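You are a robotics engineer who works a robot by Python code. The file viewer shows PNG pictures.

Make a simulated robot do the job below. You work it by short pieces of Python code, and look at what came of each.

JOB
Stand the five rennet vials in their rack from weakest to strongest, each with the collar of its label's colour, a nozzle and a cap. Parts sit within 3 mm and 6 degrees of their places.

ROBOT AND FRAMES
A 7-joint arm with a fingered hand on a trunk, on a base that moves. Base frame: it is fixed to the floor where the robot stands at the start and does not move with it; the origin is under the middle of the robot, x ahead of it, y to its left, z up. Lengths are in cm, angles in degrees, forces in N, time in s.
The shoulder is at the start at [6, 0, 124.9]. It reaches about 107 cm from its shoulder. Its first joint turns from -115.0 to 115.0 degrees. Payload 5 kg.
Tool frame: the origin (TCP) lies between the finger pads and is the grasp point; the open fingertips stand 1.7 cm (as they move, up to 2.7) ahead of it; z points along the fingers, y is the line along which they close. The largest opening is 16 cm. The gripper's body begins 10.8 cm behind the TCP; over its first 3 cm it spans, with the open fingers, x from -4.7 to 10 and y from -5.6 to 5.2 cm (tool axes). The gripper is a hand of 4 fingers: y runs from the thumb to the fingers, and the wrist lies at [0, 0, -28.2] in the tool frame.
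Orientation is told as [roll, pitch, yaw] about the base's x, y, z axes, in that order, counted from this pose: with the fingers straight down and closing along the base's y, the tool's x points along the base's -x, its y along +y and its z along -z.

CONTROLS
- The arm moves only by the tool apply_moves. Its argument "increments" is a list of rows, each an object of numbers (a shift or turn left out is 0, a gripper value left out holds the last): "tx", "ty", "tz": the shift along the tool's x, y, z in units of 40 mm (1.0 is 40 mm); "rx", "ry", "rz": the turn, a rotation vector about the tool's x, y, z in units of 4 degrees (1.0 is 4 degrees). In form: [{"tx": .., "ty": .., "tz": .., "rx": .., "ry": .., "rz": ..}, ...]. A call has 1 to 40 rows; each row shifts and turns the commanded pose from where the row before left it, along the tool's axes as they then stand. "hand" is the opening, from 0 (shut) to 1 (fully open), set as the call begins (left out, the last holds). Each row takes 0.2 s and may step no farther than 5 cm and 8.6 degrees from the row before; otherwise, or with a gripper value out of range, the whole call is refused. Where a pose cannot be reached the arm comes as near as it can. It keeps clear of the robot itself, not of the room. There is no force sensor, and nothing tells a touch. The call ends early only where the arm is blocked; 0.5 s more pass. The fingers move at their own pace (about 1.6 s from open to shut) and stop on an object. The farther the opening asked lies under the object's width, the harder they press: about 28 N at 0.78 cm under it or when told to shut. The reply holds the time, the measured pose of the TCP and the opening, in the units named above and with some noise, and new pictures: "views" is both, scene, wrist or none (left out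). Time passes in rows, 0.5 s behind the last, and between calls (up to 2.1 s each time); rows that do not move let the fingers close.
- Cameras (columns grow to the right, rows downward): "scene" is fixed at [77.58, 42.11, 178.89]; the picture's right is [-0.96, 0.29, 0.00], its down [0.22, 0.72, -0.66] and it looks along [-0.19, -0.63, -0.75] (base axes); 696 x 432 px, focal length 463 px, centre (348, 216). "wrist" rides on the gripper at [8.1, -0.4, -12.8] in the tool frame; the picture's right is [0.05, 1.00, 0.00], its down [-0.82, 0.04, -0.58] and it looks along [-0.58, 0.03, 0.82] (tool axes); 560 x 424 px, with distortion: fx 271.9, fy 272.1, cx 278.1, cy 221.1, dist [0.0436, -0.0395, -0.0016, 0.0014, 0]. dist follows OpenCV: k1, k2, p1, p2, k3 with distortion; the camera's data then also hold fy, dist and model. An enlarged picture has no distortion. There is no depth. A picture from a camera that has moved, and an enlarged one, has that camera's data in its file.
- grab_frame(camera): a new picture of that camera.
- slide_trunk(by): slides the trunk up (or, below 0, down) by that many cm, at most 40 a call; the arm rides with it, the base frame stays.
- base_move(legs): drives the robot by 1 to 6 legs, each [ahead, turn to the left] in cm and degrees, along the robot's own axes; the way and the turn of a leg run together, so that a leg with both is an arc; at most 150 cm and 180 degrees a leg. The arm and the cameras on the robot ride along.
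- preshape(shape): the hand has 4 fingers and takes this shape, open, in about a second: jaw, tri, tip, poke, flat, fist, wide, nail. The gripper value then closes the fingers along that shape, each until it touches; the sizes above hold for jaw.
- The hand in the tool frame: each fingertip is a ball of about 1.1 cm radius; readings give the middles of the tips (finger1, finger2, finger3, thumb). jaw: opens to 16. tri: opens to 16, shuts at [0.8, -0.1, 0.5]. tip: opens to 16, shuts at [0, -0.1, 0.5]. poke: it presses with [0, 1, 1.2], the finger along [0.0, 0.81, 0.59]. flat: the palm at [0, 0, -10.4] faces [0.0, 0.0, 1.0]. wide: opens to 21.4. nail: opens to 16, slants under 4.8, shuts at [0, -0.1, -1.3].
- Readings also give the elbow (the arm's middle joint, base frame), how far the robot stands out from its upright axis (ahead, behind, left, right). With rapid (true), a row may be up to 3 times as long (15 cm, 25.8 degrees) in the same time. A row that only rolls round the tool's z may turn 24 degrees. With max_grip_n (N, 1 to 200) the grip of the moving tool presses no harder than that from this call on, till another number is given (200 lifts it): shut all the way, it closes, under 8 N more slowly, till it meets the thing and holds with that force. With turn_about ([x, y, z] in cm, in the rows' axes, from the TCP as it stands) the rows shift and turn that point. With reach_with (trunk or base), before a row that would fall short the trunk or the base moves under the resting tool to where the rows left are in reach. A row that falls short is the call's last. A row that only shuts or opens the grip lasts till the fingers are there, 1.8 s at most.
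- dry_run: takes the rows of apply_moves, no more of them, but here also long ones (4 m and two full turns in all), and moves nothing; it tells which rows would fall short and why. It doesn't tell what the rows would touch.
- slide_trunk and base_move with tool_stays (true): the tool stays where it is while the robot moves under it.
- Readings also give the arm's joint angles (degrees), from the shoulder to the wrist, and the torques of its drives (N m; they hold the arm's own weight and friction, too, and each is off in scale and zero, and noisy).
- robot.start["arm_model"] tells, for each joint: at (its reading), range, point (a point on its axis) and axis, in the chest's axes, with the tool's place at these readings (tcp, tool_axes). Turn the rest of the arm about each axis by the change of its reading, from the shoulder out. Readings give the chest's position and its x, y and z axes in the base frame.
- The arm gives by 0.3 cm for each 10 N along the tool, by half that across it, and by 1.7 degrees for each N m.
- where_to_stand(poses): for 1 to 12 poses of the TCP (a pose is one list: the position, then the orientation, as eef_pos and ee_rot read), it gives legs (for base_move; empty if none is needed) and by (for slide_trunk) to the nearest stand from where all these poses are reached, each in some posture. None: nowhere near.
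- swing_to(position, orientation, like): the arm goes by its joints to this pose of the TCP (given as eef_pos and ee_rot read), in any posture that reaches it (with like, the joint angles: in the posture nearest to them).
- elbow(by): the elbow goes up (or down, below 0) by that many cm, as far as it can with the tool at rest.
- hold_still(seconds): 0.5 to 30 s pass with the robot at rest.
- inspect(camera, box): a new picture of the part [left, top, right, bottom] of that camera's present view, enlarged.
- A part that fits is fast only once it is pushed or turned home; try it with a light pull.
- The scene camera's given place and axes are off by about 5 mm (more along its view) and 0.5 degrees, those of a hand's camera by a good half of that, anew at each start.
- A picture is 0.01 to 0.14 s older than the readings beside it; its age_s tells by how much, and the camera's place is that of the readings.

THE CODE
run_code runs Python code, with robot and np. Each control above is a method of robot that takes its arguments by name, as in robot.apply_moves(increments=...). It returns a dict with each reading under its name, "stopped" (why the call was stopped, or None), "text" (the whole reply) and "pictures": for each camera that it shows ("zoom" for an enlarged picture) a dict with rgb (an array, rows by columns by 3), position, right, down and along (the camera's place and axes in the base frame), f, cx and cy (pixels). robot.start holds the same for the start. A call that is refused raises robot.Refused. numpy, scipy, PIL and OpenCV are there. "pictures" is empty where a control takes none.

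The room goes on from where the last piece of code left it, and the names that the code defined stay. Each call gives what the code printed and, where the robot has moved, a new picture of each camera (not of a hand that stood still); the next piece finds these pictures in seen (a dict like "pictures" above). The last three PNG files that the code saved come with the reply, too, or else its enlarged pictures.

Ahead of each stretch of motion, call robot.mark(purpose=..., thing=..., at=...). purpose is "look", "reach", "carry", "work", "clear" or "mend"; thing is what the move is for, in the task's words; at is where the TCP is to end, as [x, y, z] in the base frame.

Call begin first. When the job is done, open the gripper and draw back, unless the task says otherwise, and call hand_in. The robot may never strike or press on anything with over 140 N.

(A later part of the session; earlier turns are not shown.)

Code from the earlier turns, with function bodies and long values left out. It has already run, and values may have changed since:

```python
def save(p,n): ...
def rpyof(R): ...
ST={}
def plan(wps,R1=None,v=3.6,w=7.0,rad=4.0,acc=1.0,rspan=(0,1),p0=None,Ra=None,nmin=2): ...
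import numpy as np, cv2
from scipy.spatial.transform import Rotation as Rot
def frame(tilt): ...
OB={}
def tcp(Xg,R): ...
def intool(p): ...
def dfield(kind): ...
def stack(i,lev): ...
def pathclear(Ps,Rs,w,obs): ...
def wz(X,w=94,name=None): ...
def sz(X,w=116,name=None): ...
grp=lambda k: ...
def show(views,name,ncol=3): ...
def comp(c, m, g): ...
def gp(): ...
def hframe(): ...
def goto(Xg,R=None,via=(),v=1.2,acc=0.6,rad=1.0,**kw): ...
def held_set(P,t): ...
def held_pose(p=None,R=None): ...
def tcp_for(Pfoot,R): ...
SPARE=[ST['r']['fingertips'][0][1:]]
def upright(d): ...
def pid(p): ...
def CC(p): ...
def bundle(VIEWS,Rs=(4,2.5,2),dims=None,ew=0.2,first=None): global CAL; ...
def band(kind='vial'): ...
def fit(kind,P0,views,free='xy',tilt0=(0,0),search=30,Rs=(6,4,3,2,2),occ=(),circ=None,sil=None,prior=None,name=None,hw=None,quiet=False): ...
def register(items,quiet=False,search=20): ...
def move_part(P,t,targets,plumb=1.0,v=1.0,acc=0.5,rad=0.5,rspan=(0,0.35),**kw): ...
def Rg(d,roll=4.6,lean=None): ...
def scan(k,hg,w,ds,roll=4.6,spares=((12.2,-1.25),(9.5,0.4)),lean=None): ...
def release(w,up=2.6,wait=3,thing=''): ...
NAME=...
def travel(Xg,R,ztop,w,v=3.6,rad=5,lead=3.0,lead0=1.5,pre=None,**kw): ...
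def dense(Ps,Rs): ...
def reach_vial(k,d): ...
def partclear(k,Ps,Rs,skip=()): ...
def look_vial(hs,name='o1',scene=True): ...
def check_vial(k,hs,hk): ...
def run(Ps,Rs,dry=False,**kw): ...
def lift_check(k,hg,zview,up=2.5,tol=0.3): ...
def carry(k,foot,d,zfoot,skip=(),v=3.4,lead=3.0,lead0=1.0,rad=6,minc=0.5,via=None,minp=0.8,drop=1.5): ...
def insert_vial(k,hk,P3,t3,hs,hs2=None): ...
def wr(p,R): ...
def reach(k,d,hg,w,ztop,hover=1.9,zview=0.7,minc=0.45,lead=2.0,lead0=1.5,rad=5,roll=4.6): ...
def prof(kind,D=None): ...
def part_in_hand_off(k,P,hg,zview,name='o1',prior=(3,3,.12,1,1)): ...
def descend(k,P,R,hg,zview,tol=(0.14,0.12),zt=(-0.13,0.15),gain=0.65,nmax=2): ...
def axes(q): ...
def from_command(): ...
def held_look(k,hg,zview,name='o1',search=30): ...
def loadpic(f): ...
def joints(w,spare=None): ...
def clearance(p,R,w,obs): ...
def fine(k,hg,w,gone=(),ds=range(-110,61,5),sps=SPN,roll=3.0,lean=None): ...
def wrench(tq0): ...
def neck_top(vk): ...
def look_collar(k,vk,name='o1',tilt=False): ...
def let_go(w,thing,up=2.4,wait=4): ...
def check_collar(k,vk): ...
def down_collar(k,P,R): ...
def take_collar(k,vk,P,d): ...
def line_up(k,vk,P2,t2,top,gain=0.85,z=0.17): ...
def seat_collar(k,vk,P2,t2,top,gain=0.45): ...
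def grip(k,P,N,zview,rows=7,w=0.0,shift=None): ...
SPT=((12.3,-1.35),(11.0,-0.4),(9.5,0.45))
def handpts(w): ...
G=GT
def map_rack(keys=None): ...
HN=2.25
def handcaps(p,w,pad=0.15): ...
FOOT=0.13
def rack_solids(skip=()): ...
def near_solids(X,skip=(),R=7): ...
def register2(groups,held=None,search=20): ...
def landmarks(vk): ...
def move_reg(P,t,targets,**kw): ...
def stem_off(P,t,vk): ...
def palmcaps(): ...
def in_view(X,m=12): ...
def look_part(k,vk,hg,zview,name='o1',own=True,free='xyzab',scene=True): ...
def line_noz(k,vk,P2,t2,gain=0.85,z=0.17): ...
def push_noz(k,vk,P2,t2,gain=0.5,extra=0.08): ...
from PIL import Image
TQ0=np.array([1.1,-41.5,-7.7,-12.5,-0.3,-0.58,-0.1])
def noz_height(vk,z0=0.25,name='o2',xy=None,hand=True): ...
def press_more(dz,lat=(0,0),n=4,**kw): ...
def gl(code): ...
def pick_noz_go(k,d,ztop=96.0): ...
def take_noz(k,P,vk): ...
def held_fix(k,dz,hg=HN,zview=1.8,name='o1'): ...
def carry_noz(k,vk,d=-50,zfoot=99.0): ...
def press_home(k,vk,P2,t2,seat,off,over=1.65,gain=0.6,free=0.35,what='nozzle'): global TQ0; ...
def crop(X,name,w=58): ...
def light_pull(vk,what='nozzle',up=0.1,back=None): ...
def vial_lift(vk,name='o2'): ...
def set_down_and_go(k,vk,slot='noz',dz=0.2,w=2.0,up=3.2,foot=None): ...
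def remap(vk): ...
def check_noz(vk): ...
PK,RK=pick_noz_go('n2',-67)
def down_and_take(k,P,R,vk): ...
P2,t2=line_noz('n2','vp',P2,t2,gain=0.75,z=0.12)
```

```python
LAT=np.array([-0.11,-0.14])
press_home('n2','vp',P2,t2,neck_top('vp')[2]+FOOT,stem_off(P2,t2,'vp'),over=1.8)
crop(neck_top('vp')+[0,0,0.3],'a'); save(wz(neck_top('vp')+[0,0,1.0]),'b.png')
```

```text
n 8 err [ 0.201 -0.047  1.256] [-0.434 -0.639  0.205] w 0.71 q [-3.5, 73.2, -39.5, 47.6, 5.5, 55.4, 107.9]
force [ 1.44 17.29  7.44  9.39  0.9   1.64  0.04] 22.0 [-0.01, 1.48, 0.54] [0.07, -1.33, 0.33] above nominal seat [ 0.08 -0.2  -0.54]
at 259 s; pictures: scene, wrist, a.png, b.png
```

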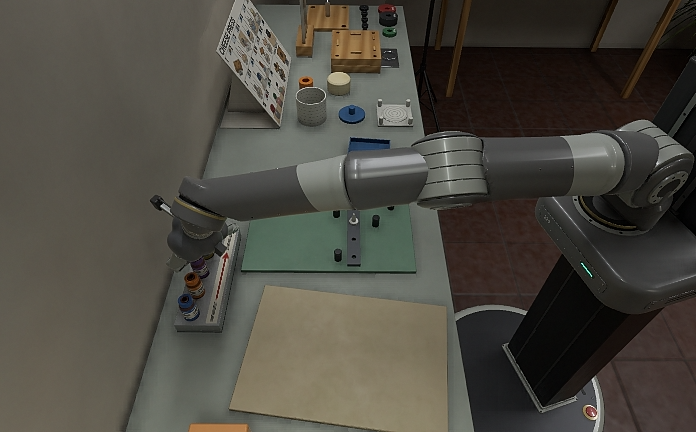

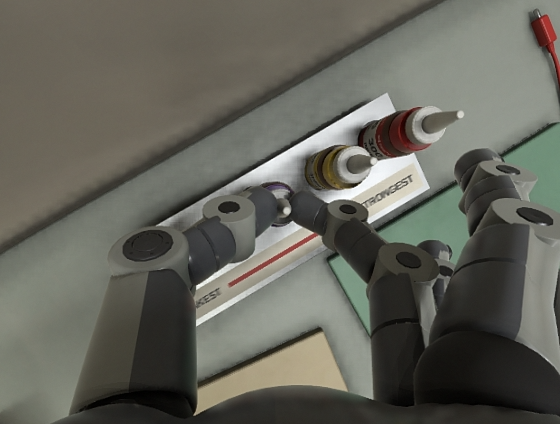

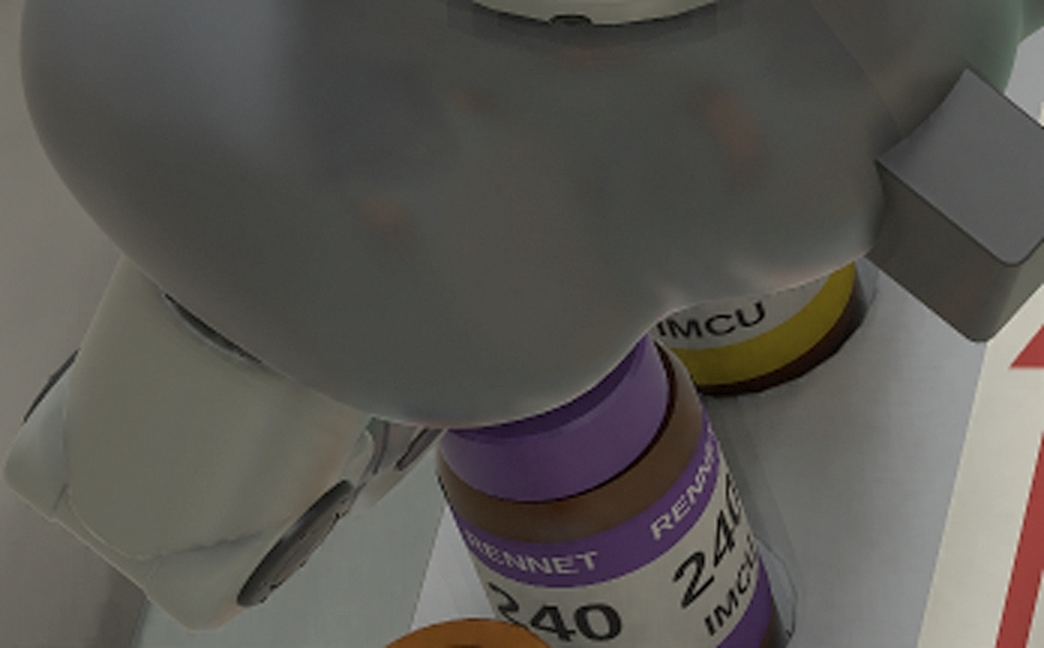

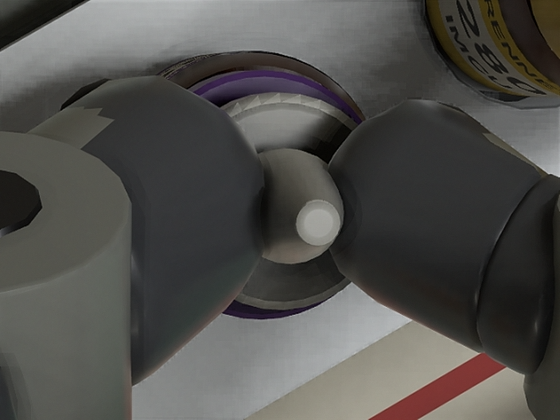

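```python
light_pull('vp',up=0.1,back=np.array([0.03,0.08]))
crop(neck_top('vp')+[0,0,0.3],'b'); print(vial_lift('vp'))
save(wz(neck_top('vp')+[0,0,1.0]),'c.png')
```

```text
n 5 err [-0.087 -0.129 -0.114] [ 0.053  0.263 -0.085] w 0.51 q [-3.8, 72.2, -39.6, 48.8, 5.5, 55.3, 107.5]
torque change [ 0.54 -1.12  0.48 -1.18 -0.26  0.02 -0.03] [-0.02, 1.4, 0.58] [-0.01, -1.44, 0.35]
  collar moved [-0.   -0.    0.32] [0.76] [29]
  collar moved [-0.01 -0.    0.37] [0.23] [25]
  collar moved [-0.01 -0.    0.38] [0.21] [25]
[-0.01  -0.002  0.377]
at 260 s; pictures: scene, wrist, b.png, c.png
```

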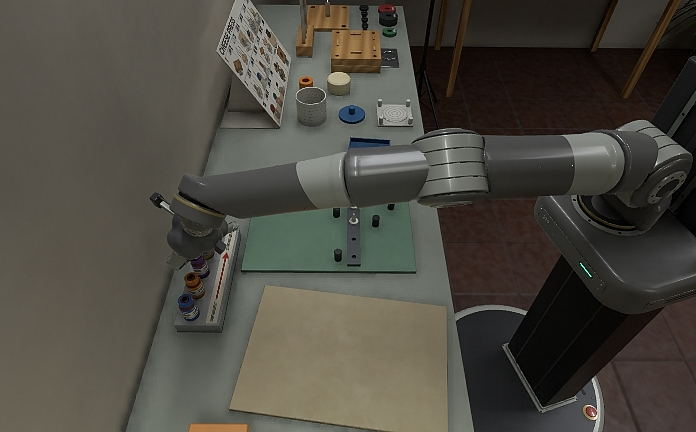

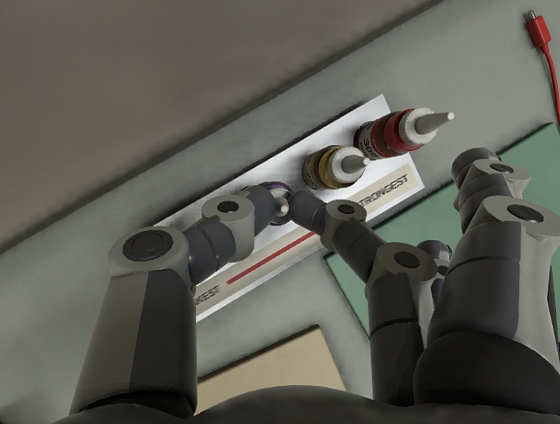

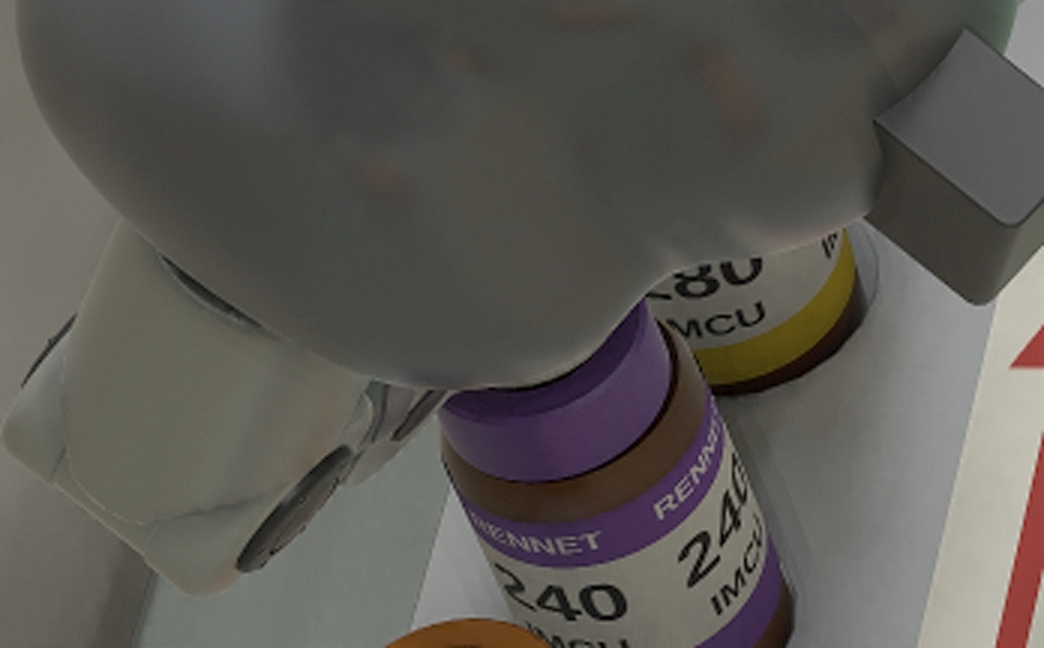

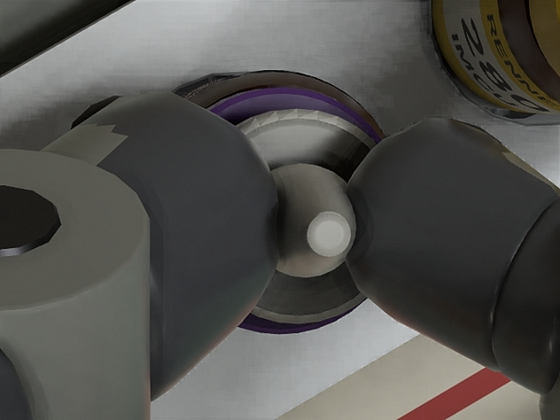

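```python
set_down_and_go('n2','vp',dz=0.28); remap('vp'); check_noz('vp')
fine('n3',HN,2.0,(),ds=range(-50,-25,2),sps=SPT,roll=4.6)
fine('n4',HN,2.0,('n3',),ds=range(-56,-25,2),sps=SPT,roll=4.6)
```

```text
n 7 err [-0.097  0.079 -0.082] [-0.039  0.182  0.017] w 1.77 q [-4.0, 69.9, -40.1, 49.0, 4.6, 57.7, 106.1]
vp moved [-0.257 -0.124] off hole [-0.089 -0.113] collar-vial [-0.001  0.086] 0.35 [0.23]
vp nozzle foot - neck top [0.   0.   0.11] [0.39] [161]
n3 -50:0.3k4 -48:0.6k4 -46:0.9k4 -44:1.1k4 -42:1.2k4 -40:1.4k4 -38:1.6 -36:1.6 -34:1.5n4 -32:1.4n4 -30:1.4n4 -28:1.3n4 -26:1.3n4
n4 -56:1.0k2 -54:1.1k2 -52:1.1k2 -50:1.2k2 -48:1.2k2 -46:1.3k2 -44:1.3k2 -42:1.4k2 -40:1.4k2 -38:1.5k2 -36:1.5 -34:1.6 -32:1.7 -30:1.8 -28:1.8 -26:1.9
at 264 s; pictures: scene, wrist, a.png
```

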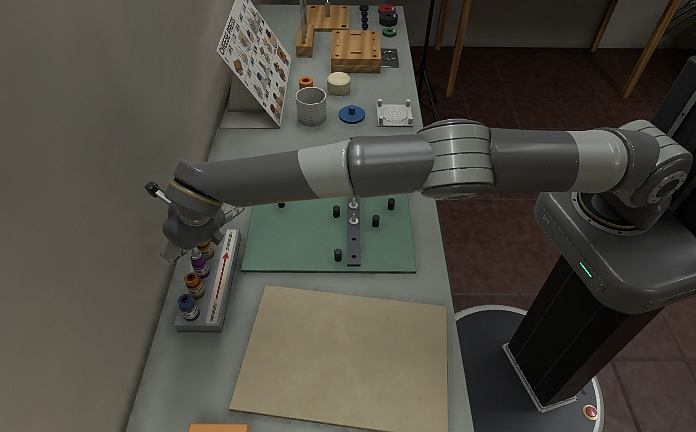

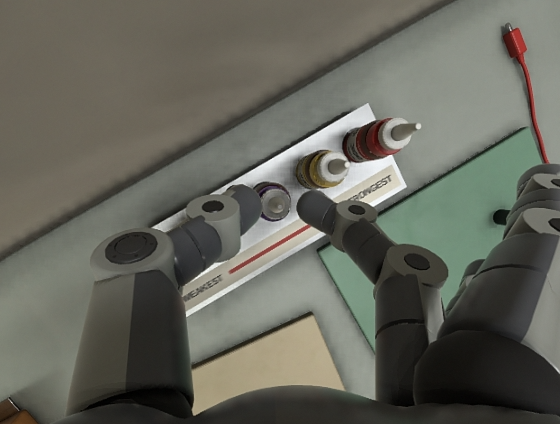

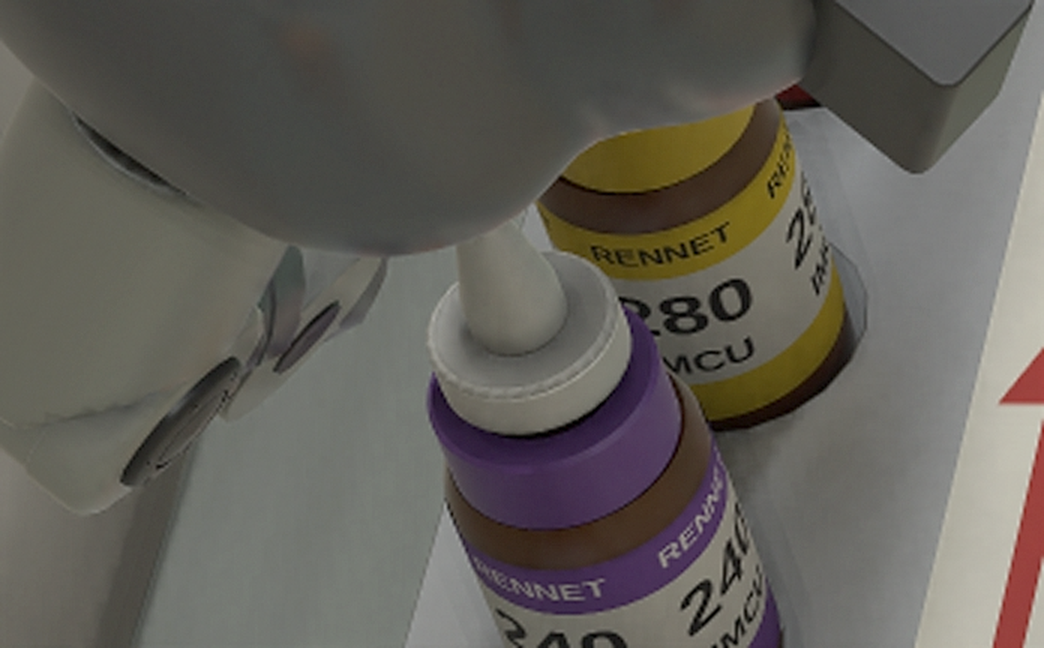

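```python
PK,RK=pick_noz_go('n3',-39)
```

```text
clear (0.34, 'n2', 6)
15 every row is in reach
Traceback (most recent call last):
  File "code147", line 2, in <module>
    PK,RK=pick_noz_go('n3',-39)
          ~~~~~~~~~~~^^^^^^^^^^
  File "code132", line 3, in pick_noz_go
    return reach(k,d,HN,2.0,ztop,hover=2.4,zview=1.8,minc=0.5,lead=2.0,lead0=1.5,rad=5)
  File "code66", line 7, in reach
    assert c[0]>minc and 'every row' in t
           ^^^^^^^^^^^^^^^^^^^^^^^^^^^^^^
AssertionError
at 264 s; pictures: scene, wrist
```

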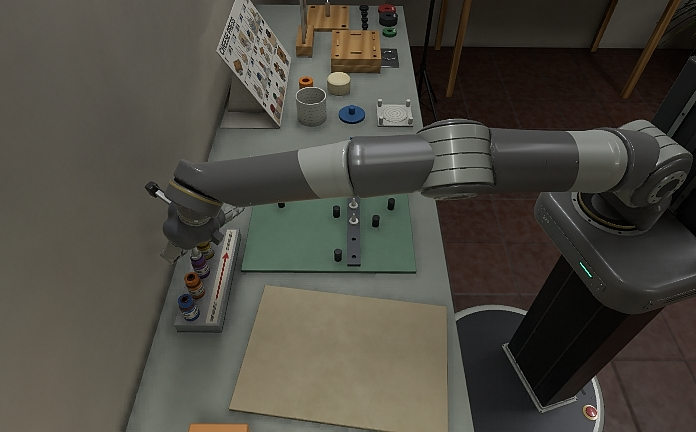

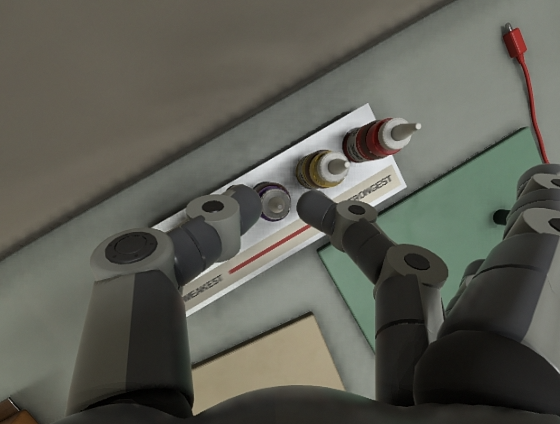

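```python
def reach_over(k,d,hg,w,hover,zview,rise=1.2,out=4.0,zin=96.0,lead=2.0,minc=0.8,roll=4.6):
    R=Rg(d,roll); Xg=OB[k][1]+[0,0,hg]; SPARE[0]=(12.2,-1.25); g0=gp(); u=(Xg-g0)*[1,1,0]; u/=np.linalg.norm(u)
    Gs,Rs=plan([g0+u*out+[0,0,rise],np.r_[Xg[:2],zin]-u*lead,Xg+[0,0,hover]],R,v=3.6,acc=0.9,rad=5,p0=g0,rspan=(0.03,0.93))
    Ps=np.array([g-Q@G for g,Q in zip(Gs,Rs)])
    c=pathclear(*dense(Ps,Rs),min(w,max(ST['r']['width'],w-0.4)),OB); print('clear',c); t=run(Ps,Rs,dry=True)
    assert c[0]>minc and 'every row' in t
    robot.mark(purpose='reach',thing=NAME[k],at=tcp(Xg,R).tolist())
    run(Ps,Rs,**({} if abs(w-ST['r']['width'])<0.35 else dict(hand=w/16)))
    v=wz(OB[k][1]+[0,0,zview]); v['hw']=ST['r']['width']; ST['v']=v
    P,_=fit(OB[k][0],OB[k][1],[v],'xyz',name='o1',prior=[3,3,.1,1,1]); print('off',hframe()@(P+[0,0,hg]-gp()))
    return P,R
PK,RK=reach_over('n3',-39,HN,2.0,2.4,1.8)
```

```text
clear (1.04, 'n3', 47)
16 every row is in reach
n 16 err [ 0.153  0.1   -0.13 ] [-0.081 -0.58  -0.041] w 1.77 q [24.9, 34.1, -10.2, 132.0, 9.5, -14.5, 93.7]
noz P [ 51.906 -31.631  88.167] tilt [0. 0.] d [ 0.12  -0.042  0.035] sd [0.01 0.01 0.08] med [0.55] n [204]
off [ 0.059  0.134 -2.239]
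at 267 s; pictures: scene, wrist, o1.png
```

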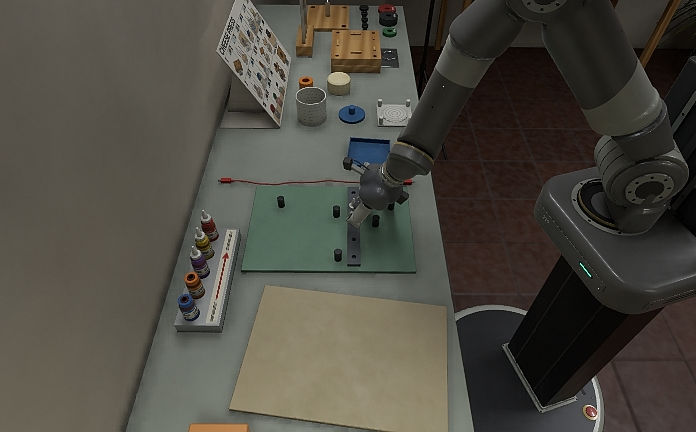

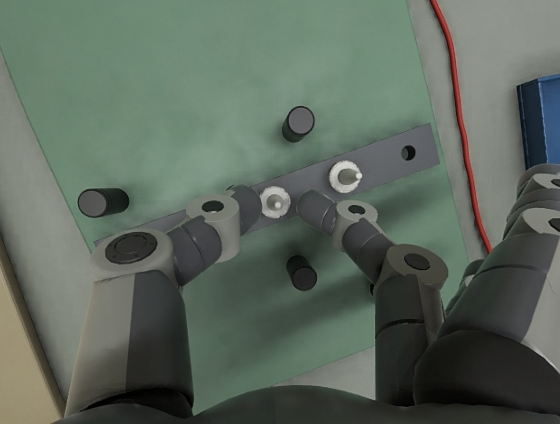

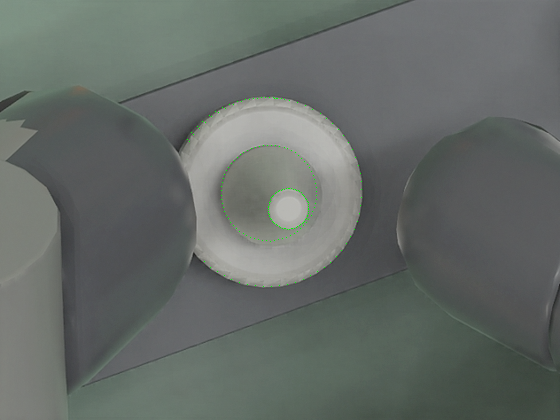

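```python
P2,t2=down_and_take('n3',PK,RK,'vo')
```

```text
n 4 err [ 0.047 -0.061 -0.027] [ 0.192 -0.059 -0.188] w 1.77 q [25.6, 37.6, -9.4, 130.6, 10.2, -16.5, 94.3]
noz P [ 51.861 -31.626  88.168] tilt [0. 0.] d [-0.045  0.005  0.036] sd [0.01 0.01 0.08] med [0.67] n [208]
off [-0.113  0.007  0.029]
w 0.51 [[3.0, 9.95, 0.23], [0.01, 1.26, 0.62], [-3.01, 10.6, -0.06], [-0.03, -1.58, 0.36]] 270.8
noz P [ 51.779 -31.68   88.197] tilt [-0.   0.1] d [-0.081 -0.055  0.029] sd [0.04 0.03 0.16 0.51 0.4 ] med [0.61] n [136]
n 5 err [-0.309  0.061 -0.011] [-0.127 -0.039  0.165] w 0.51 q [25.0, 33.6, -10.3, 131.8, 9.6, -13.2, 92.7]
noz P [ 51.485 -31.616  90.631] tilt [-0.1 -0.1] d [0.012 0.009 0.045] sd [0.03 0.03 0.14 0.47 0.37] med [0.67] n [134]
grip point in tool [0.077 0.011 0.474] w 0.51 [0.01, 1.26, 0.62] [-0.03, -1.58, 0.36]
noz P [ 51.475 -31.629  90.532] tilt [-0.2 -0.2] d [ 0.001 -0.01   0.   ] sd [0.02 0.02 0.45 0.44] med [0.66] n [136]
grip point in tool [0.026 0.017 0.561]
at 272 s; pictures: scene, wrist, o2.png, o1.png
```

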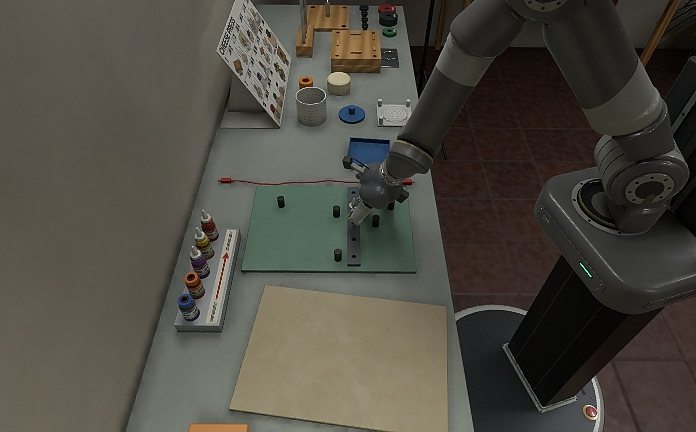

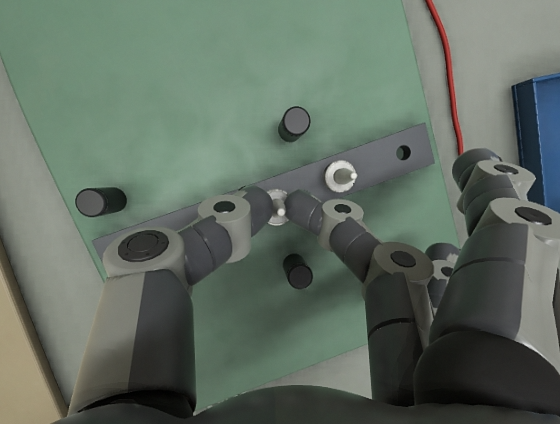

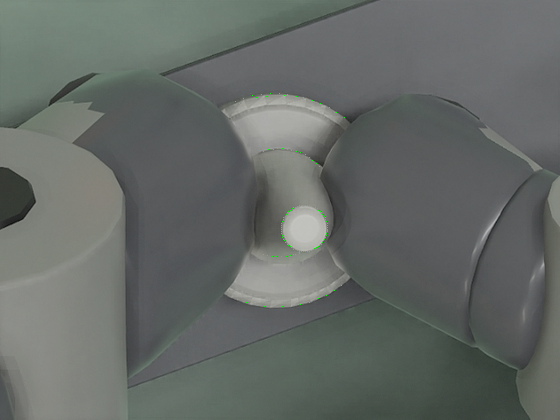

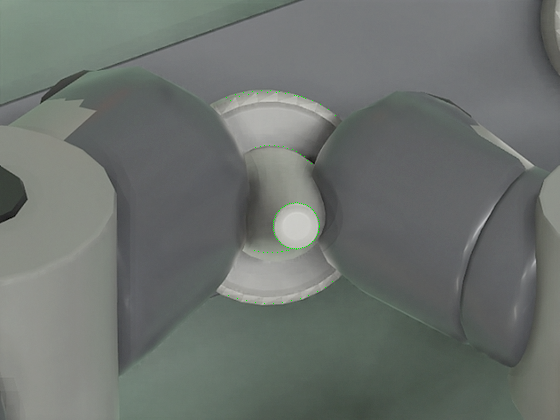

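```python
P2,t2=carry_noz('n3','vo')
```

```text
clear hand (2.09, 'co', 56) part (2.36, 'vp')
19 every row is in reach
n 19 err [ 0.556 -0.023 -0.38 ] [-0.168  0.13  -0.071] w 0.51 q [-6.6, 73.6, -41.2, 44.4, 5.0, 60.6, 110.2]
reg [ 0.08  0.09  0.09  0.01 -0.    0.05] [(66, 0.5), (387, 0.61), (424, 0.41), (345, 0.4)]
noz tilt [-0.1 -0. ] med 0.7 in tool [0.055 0.039 0.557]
scene: no view
stem end - mouth [ 0.42  -0.044  0.173] tq [1.84, -41.6, -9.1, -11.35, -0.52, -0.42, -0.11]
at 276 s; pictures: scene, wrist, o1.png
```

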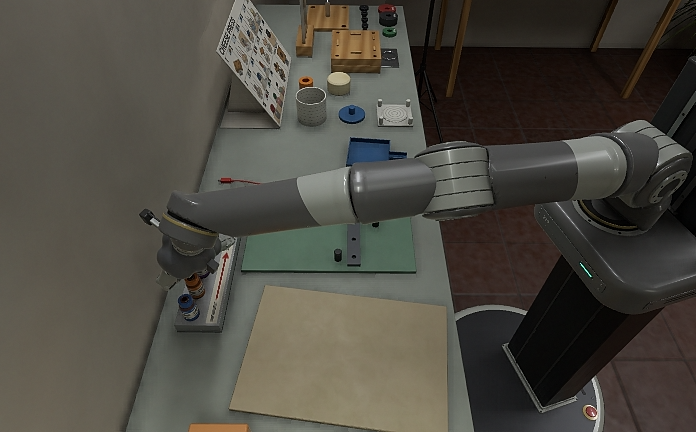

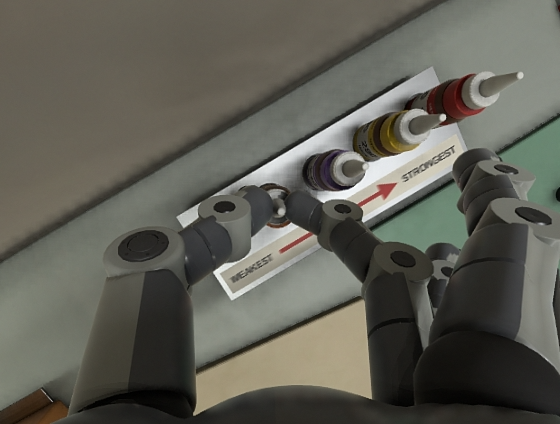

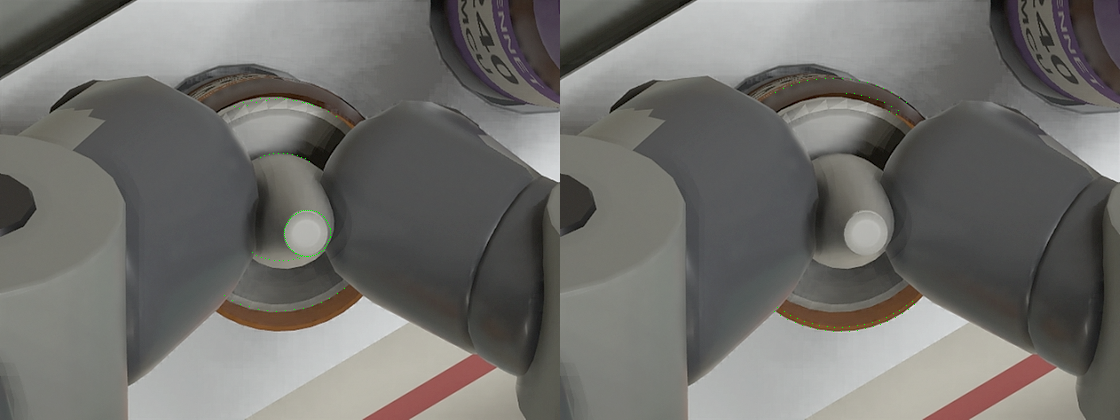

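```python
P2,t2=line_noz('n3','vo',P2,t2,gain=0.85,z=0.2); print(ST['r']['joint torques'])
```

```text
n 2 err [-0.256 -0.049  0.007] [0.229 0.32  0.011] w 0.51 q [-7.1, 72.6, -41.0, 46.3, 5.1, 60.0, 109.7]
reg [-0.03  0.11  0.    0.08  0.09  0.03] [(93, 0.38), (396, 0.39), (412, 0.42), (358, 0.44)]
noz tilt [0.2 0.3] med 0.68 in tool [0.061 0.032 0.543]
scene: no view
stem end - mouth [-0.132  0.015  0.295]
[1.09, -41.21, -9.14, -11.98, -0.34, -0.47, -0.14]
at 277 s; pictures: scene, wrist, o1.png
```

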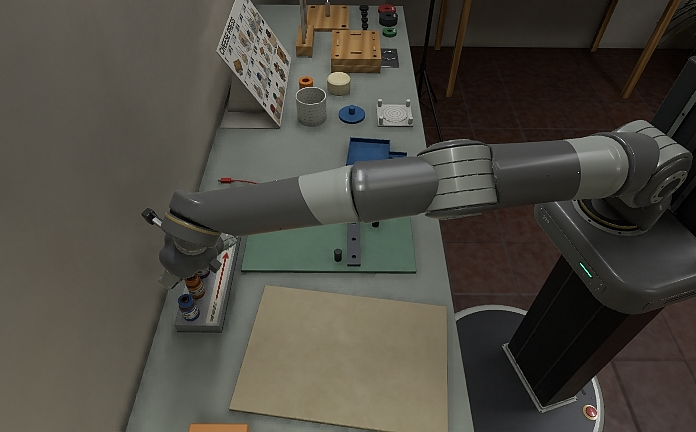

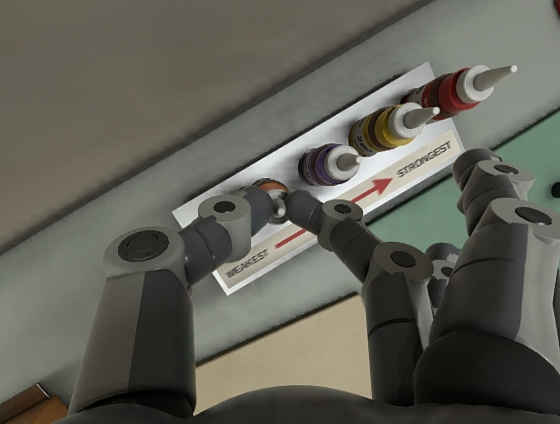

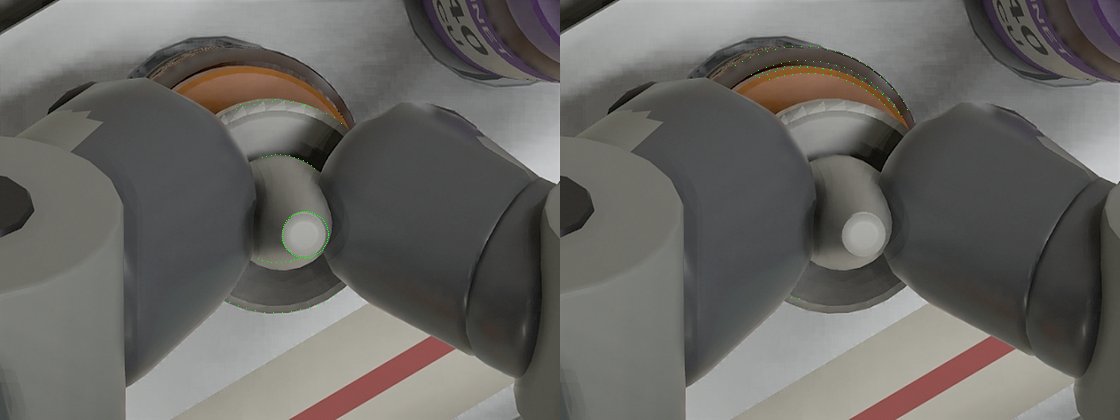

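```python
P2,t2=line_noz('n3','vo',P2,t2,gain=0.45,z=0.08); print(ST['r']['joint torques'])
```

```text
n 2 err [-0.134  0.072 -0.011] [ 0.021  0.094 -0.002] w 0.51 q [-7.1, 72.9, -41.0, 46.2, 5.1, 59.9, 109.8]
reg [-0.03  0.01  0.04  0.15  0.07  0.05] [(107, 0.24), (396, 0.46), (417, 0.38), (346, 0.42)]
noz tilt [0.2 0.3] med 0.65 in tool [0.066 0.031 0.525]
scene: no view
stem end - mouth [-0.121  0.004  0.034]
[1.23, -41.91, -9.8, -10.93, -0.55, -0.52, -0.05]
at 278 s; pictures: scene, wrist, o1.png
```

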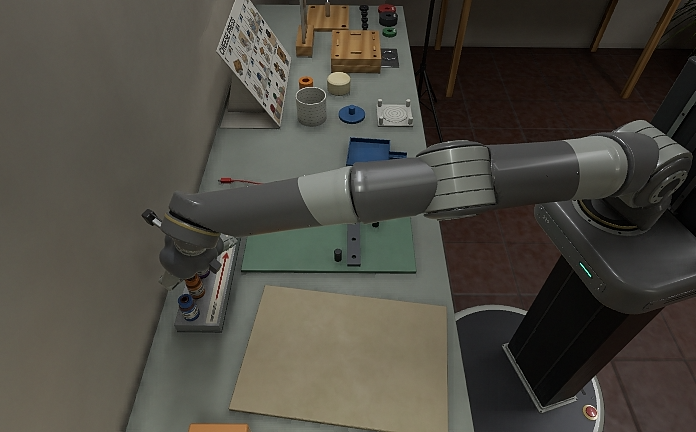

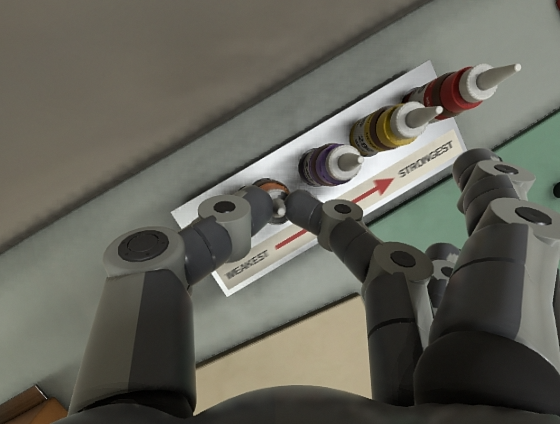

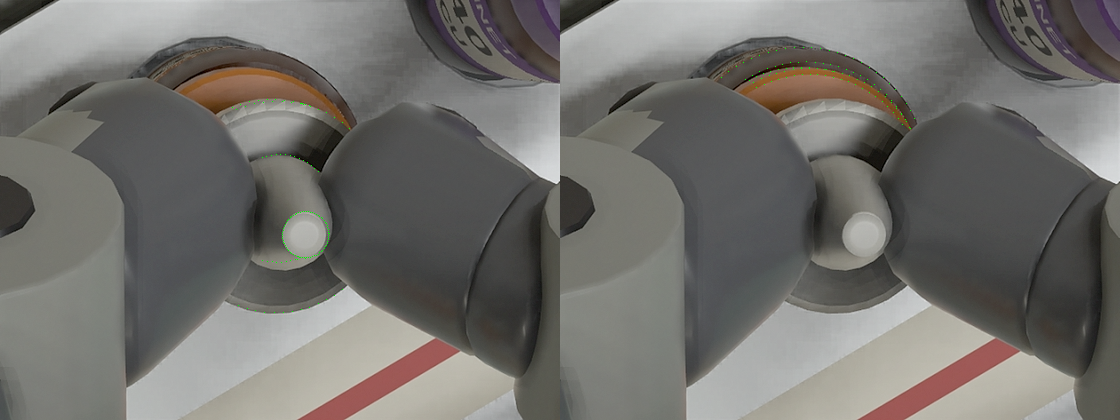

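```python
LAT=np.array([-0.08,-0.12])
press_home('n3','vo',P2,t2,neck_top('vo')[2]+FOOT,stem_off(P2,t2,'vo'),over=1.8,gain=0.9)
crop(neck_top('vo')+[0,0,0.3],'a'); save(wz(neck_top('vo')+[0,0,1.0]),'b.png')
```

```text
n 8 err [0.227 0.005 1.532] [-0.527 -0.804  0.308] w 0.72 q [-6.9, 74.2, -40.9, 45.6, 5.6, 58.3, 110.8]
force [-1.52 19.36 10.17  9.74  1.91  2.48 -0.03] 26.6 [0.01, 1.26, 0.62] [-0.11, -1.47, 0.29] above nominal seat [ 0.14 -0.13 -0.27]
at 280 s; pictures: scene, wrist, a.png, b.png
```

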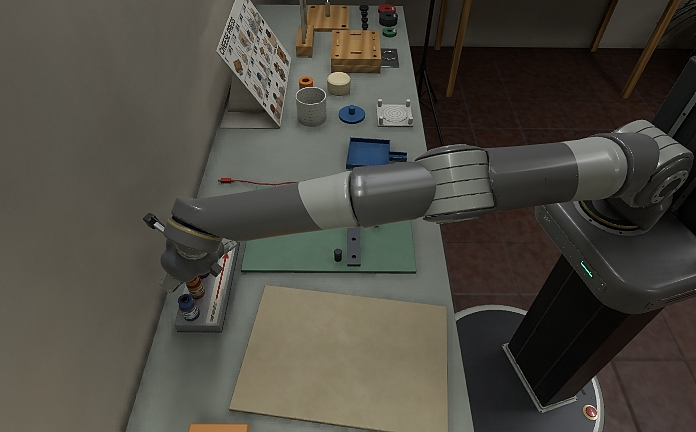

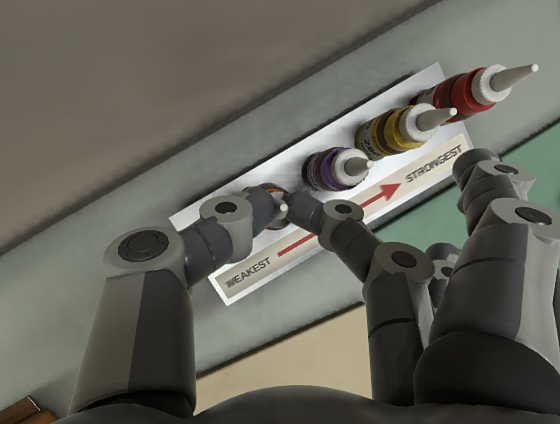

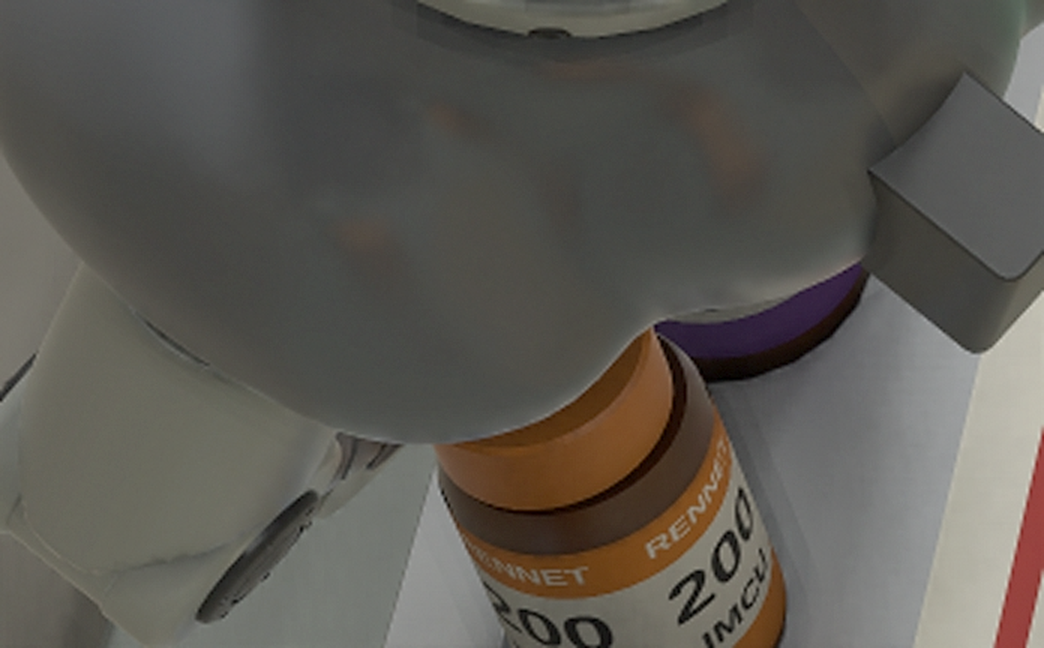

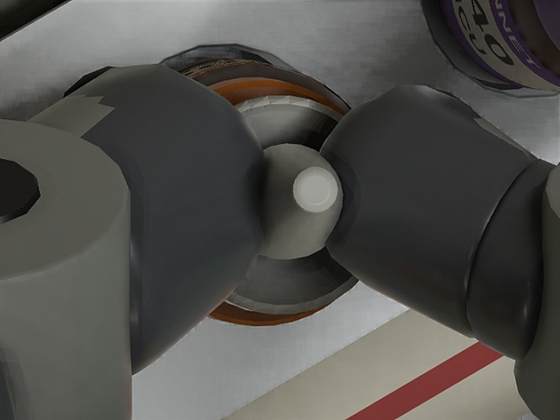

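```python
hP_save,hF_save=ST['hP'].copy(),ST['hF'].copy()
nt=neck_top('vo'); v=wz(nt+[0,0,1.5])
gs=[(v,landmarks('vo'))]+[(wz(OB[j][1]+[0,0,8]),landmarks(j)) for j in ('vp','vy','vr')]
fw=hframe()[0]; print('fw',fw)
t0=np.degrees([-np.arcsin(0.14*fw[1]),np.arcsin(0.14*fw[0])])
ims=register2(gs,(prof('noz'),nt+[0,0,0.7],frame(t0)))
for z in (0.15,0.45,0.75):
    Pq,tq=fit('noz',nt+[0,0,z],[v],'xyzab',tilt0=t0,search=12,prior=[1,1,.05,10,10],name='o1'); print('   foot',hframe()@(Pq-nt),'axis',hframe()@frame(tq)[:,2],'stem end',hframe()@stem_off(Pq,tq,'vo'))
Pq,tq=fit('noz',nt+[0,0,.6],[v],'xyzab',tilt0=t0,search=12,prior=[1,1,1,10,10],name='o1'); print('   foot',hframe()@(Pq-nt))
Image.fromarray(v['rgb']).resize((1120,848),Image.LANCZOS).save('b.png')
print(hframe()@(gp()-nt))
```

```text
fw [ 0.646 -0.764  0.   ]
reg [-0.01 -0.03  0.06  0.08  0.06  0.1 ] [(97, 0.53), (402, 0.4), (408, 0.37), (319, 0.39)]
noz P [ 91.74  -21.601  95.262] tilt [7.6 5.3] d [-0.058  0.005 -0.01 ] sd [0.02 0.02 0.05 0.41 0.42] med [0.89] n [136]
   foot [-0.041  0.041  0.14 ] axis [0.16  0.014 0.987] stem end [-0.177  0.029 -0.699]
noz P [ 91.804 -21.618  95.568] tilt [7.3 4.9] d [ 0.007 -0.013 -0.004] sd [0.02 0.02 0.05 0.38 0.45] med [0.64] n [121]
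   foot [0.014 0.003 0.446] axis [0.151 0.017 0.988] stem end [-0.114 -0.012 -0.394]
noz P [ 91.845 -21.652  95.874] tilt [6.7 5. ] d [ 0.047 -0.047  0.002] sd [0.03 0.02 0.05 0.4  0.51] med [0.75] n [125]
   foot [ 0.066 -0.006  0.752] axis [0.145 0.008 0.989] stem end [-0.056 -0.013 -0.089]
noz P [ 91.832 -21.65   95.816] tilt [6.7 5.1] d [ 0.035 -0.044  0.094] sd [0.04 0.02 0.15 0.43 0.55] med [0.65] n [119]
   foot [0.056 0.002 0.694]
[ 0.302 -0.125  2.115]
at 280 s; pictures: o1.png, b.png
```

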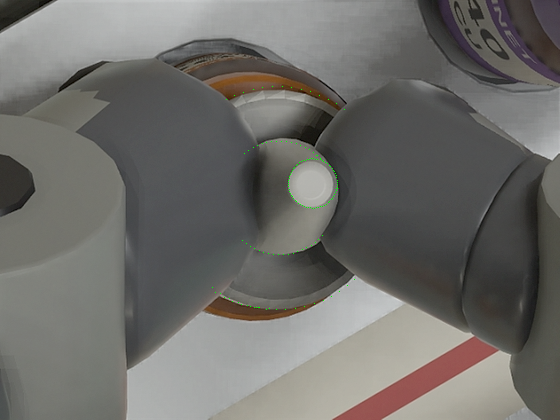

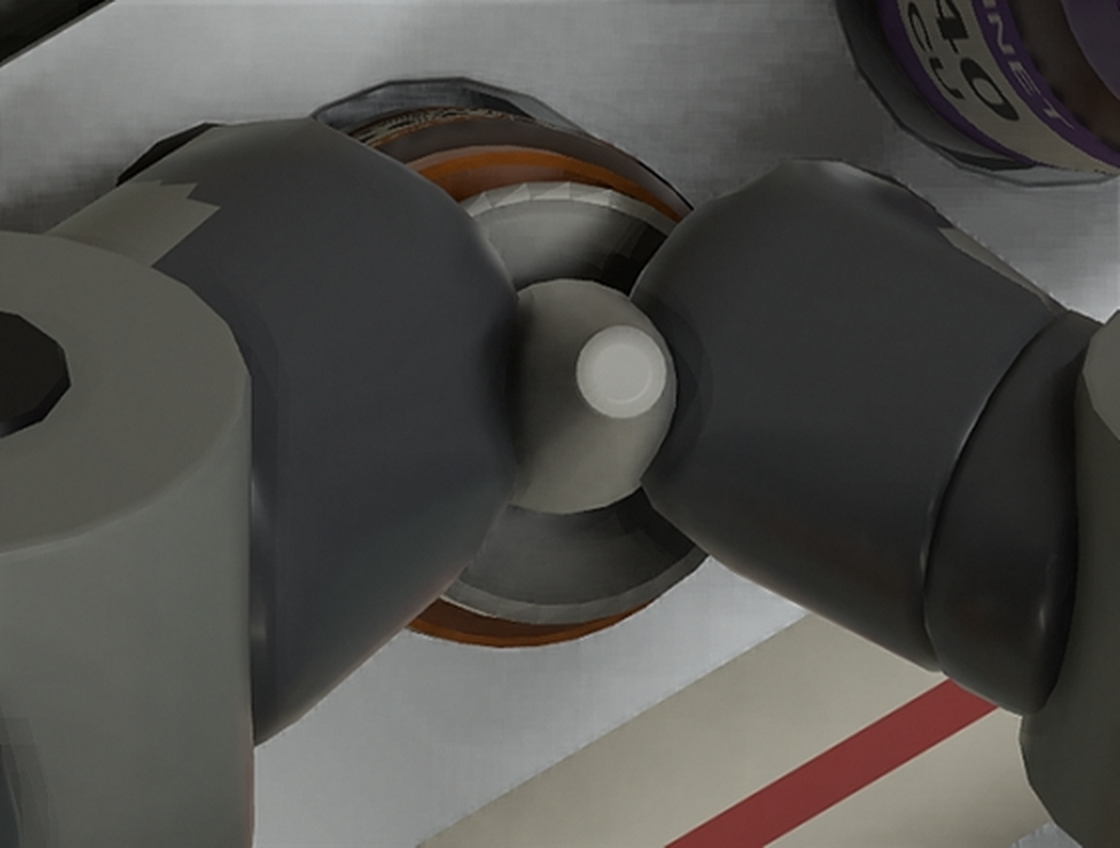

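```python
Pq,tq=fit('noz',nt+[0,0,0.55],[v],'xyzab',tilt0=t0,search=12,prior=[1,1,.05,10,10])
ax_=np.cross(frame(tq)[:,2],[0,0,1]); piv=nt+[0,0,0.0]
pm,Rm=ST['p'].copy(),ST['R'].copy()
Q_=Rot.from_rotvec(ax_*0.95).as_matrix()
p_end=piv+Q_@(pm-piv)+[0,0,0.15]; R_end=Q_@Rm
pc,Rc=ST['goal']
print('measured',pm,'commanded',pc,'end',p_end,rpyof(R_end))
us=np.array([0.12,0.35,0.65,0.88,1.0])
p_cmd=p_end+[-0.08,-0.03,0]
Ps=np.array([pc+(p_cmd-pc)*u for u in us]); rv=Rot.from_matrix(R_end@Rc.T).as_rotvec(); Rs=[Rot.from_rotvec(rv*u).as_matrix()@Rc for u in us]
SPARE[0]=(10.0,0.2)
print(clearance(p_end,R_end,0.7,{a_:b_ for a_,b_ in OB.items() if a_ not in('n3',)}),clearance(p_end-[0,0,0.7],R_end,0.7,{a_:b_ for a_,b_ in OB.items() if a_ not in('n3','vo','co')}))
from_command(); run(Ps,Rs,dry=True); ST['p'],ST['R']=pm.copy(),Rm.copy()
```

```text
noz P [ 91.819 -21.624  95.661] tilt [7.2 4.8] d [ 0.022 -0.018 -0.011] sd [0.03 0.02 0.05 0.43 0.51] med [0.81] n [122]
measured [ 91.78  -21.456  97.713] commanded [ 91.553 -21.461  96.181] end [ 91.574 -21.151  97.817] [  6.603  35.262 133.329]
(0.82, 'co') (1.51, 'cb')
5 every row is in reach
at 280 s; pictures: scene, wrist
```

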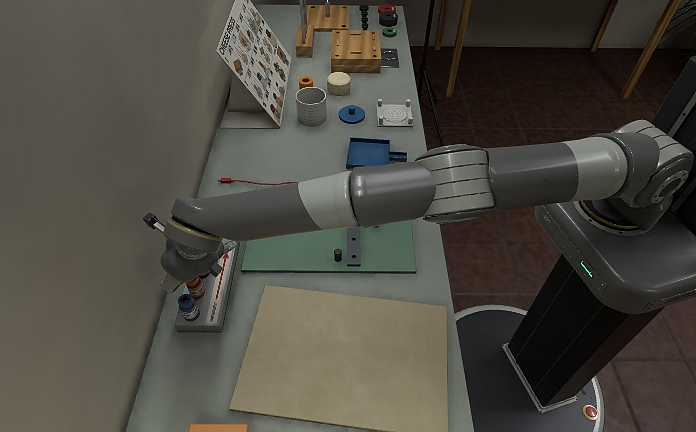

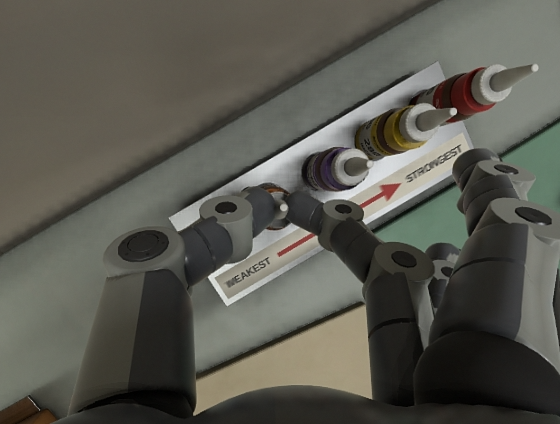

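```python
held_set(Pq,tq)
robot.mark(purpose='mend',thing='stand the cocked nozzle upright on the orange rennet vial (200)',at=p_end.tolist())
from_command(); run(Ps,Rs)
print('force',wrench(TQ0)[0].round(2),wrench(TQ0)[1][0].sum().round(1),ST['r']['fingertips'])
P2,t2=look_part('n3','vo',HN,1.8); print('foot - neck',P2-neck_top('vo'),'hand',hframe()@(gp()-neck_top('vo')))
crop(neck_top('vo')+[0,0,0.3],'a')
```

```text
n 5 err [0.137 0.004 0.083] [ 0.009 -0.099 -0.023] w 0.54 q [-14.3, 72.5, -45.4, 57.0, 6.8, 45.0, 119.4]
force [-0.58  1.96 -2.37  0.3  -0.11 -0.01 -0.04] 1.0 [[3.01, 10.13, 0.03], [-0.03, 1.18, 0.64], [-2.99, 10.66, -0.15], [-0.05, -1.46, 0.31]]
reg [0.05 0.04 0.07 0.07 0.05 0.15] [(51, 1.15), (411, 0.38), (412, 0.39), (335, 0.42)]
noz tilt [0.6 0.8] med 0.62 in tool [0.499 0.095 0.068]
scene: no view
foot - neck [-0.037  0.029  0.71 ] hand [ 0.054 -0.186  2.368]
at 281 s; pictures: scene, wrist, o1.png, a.png
```

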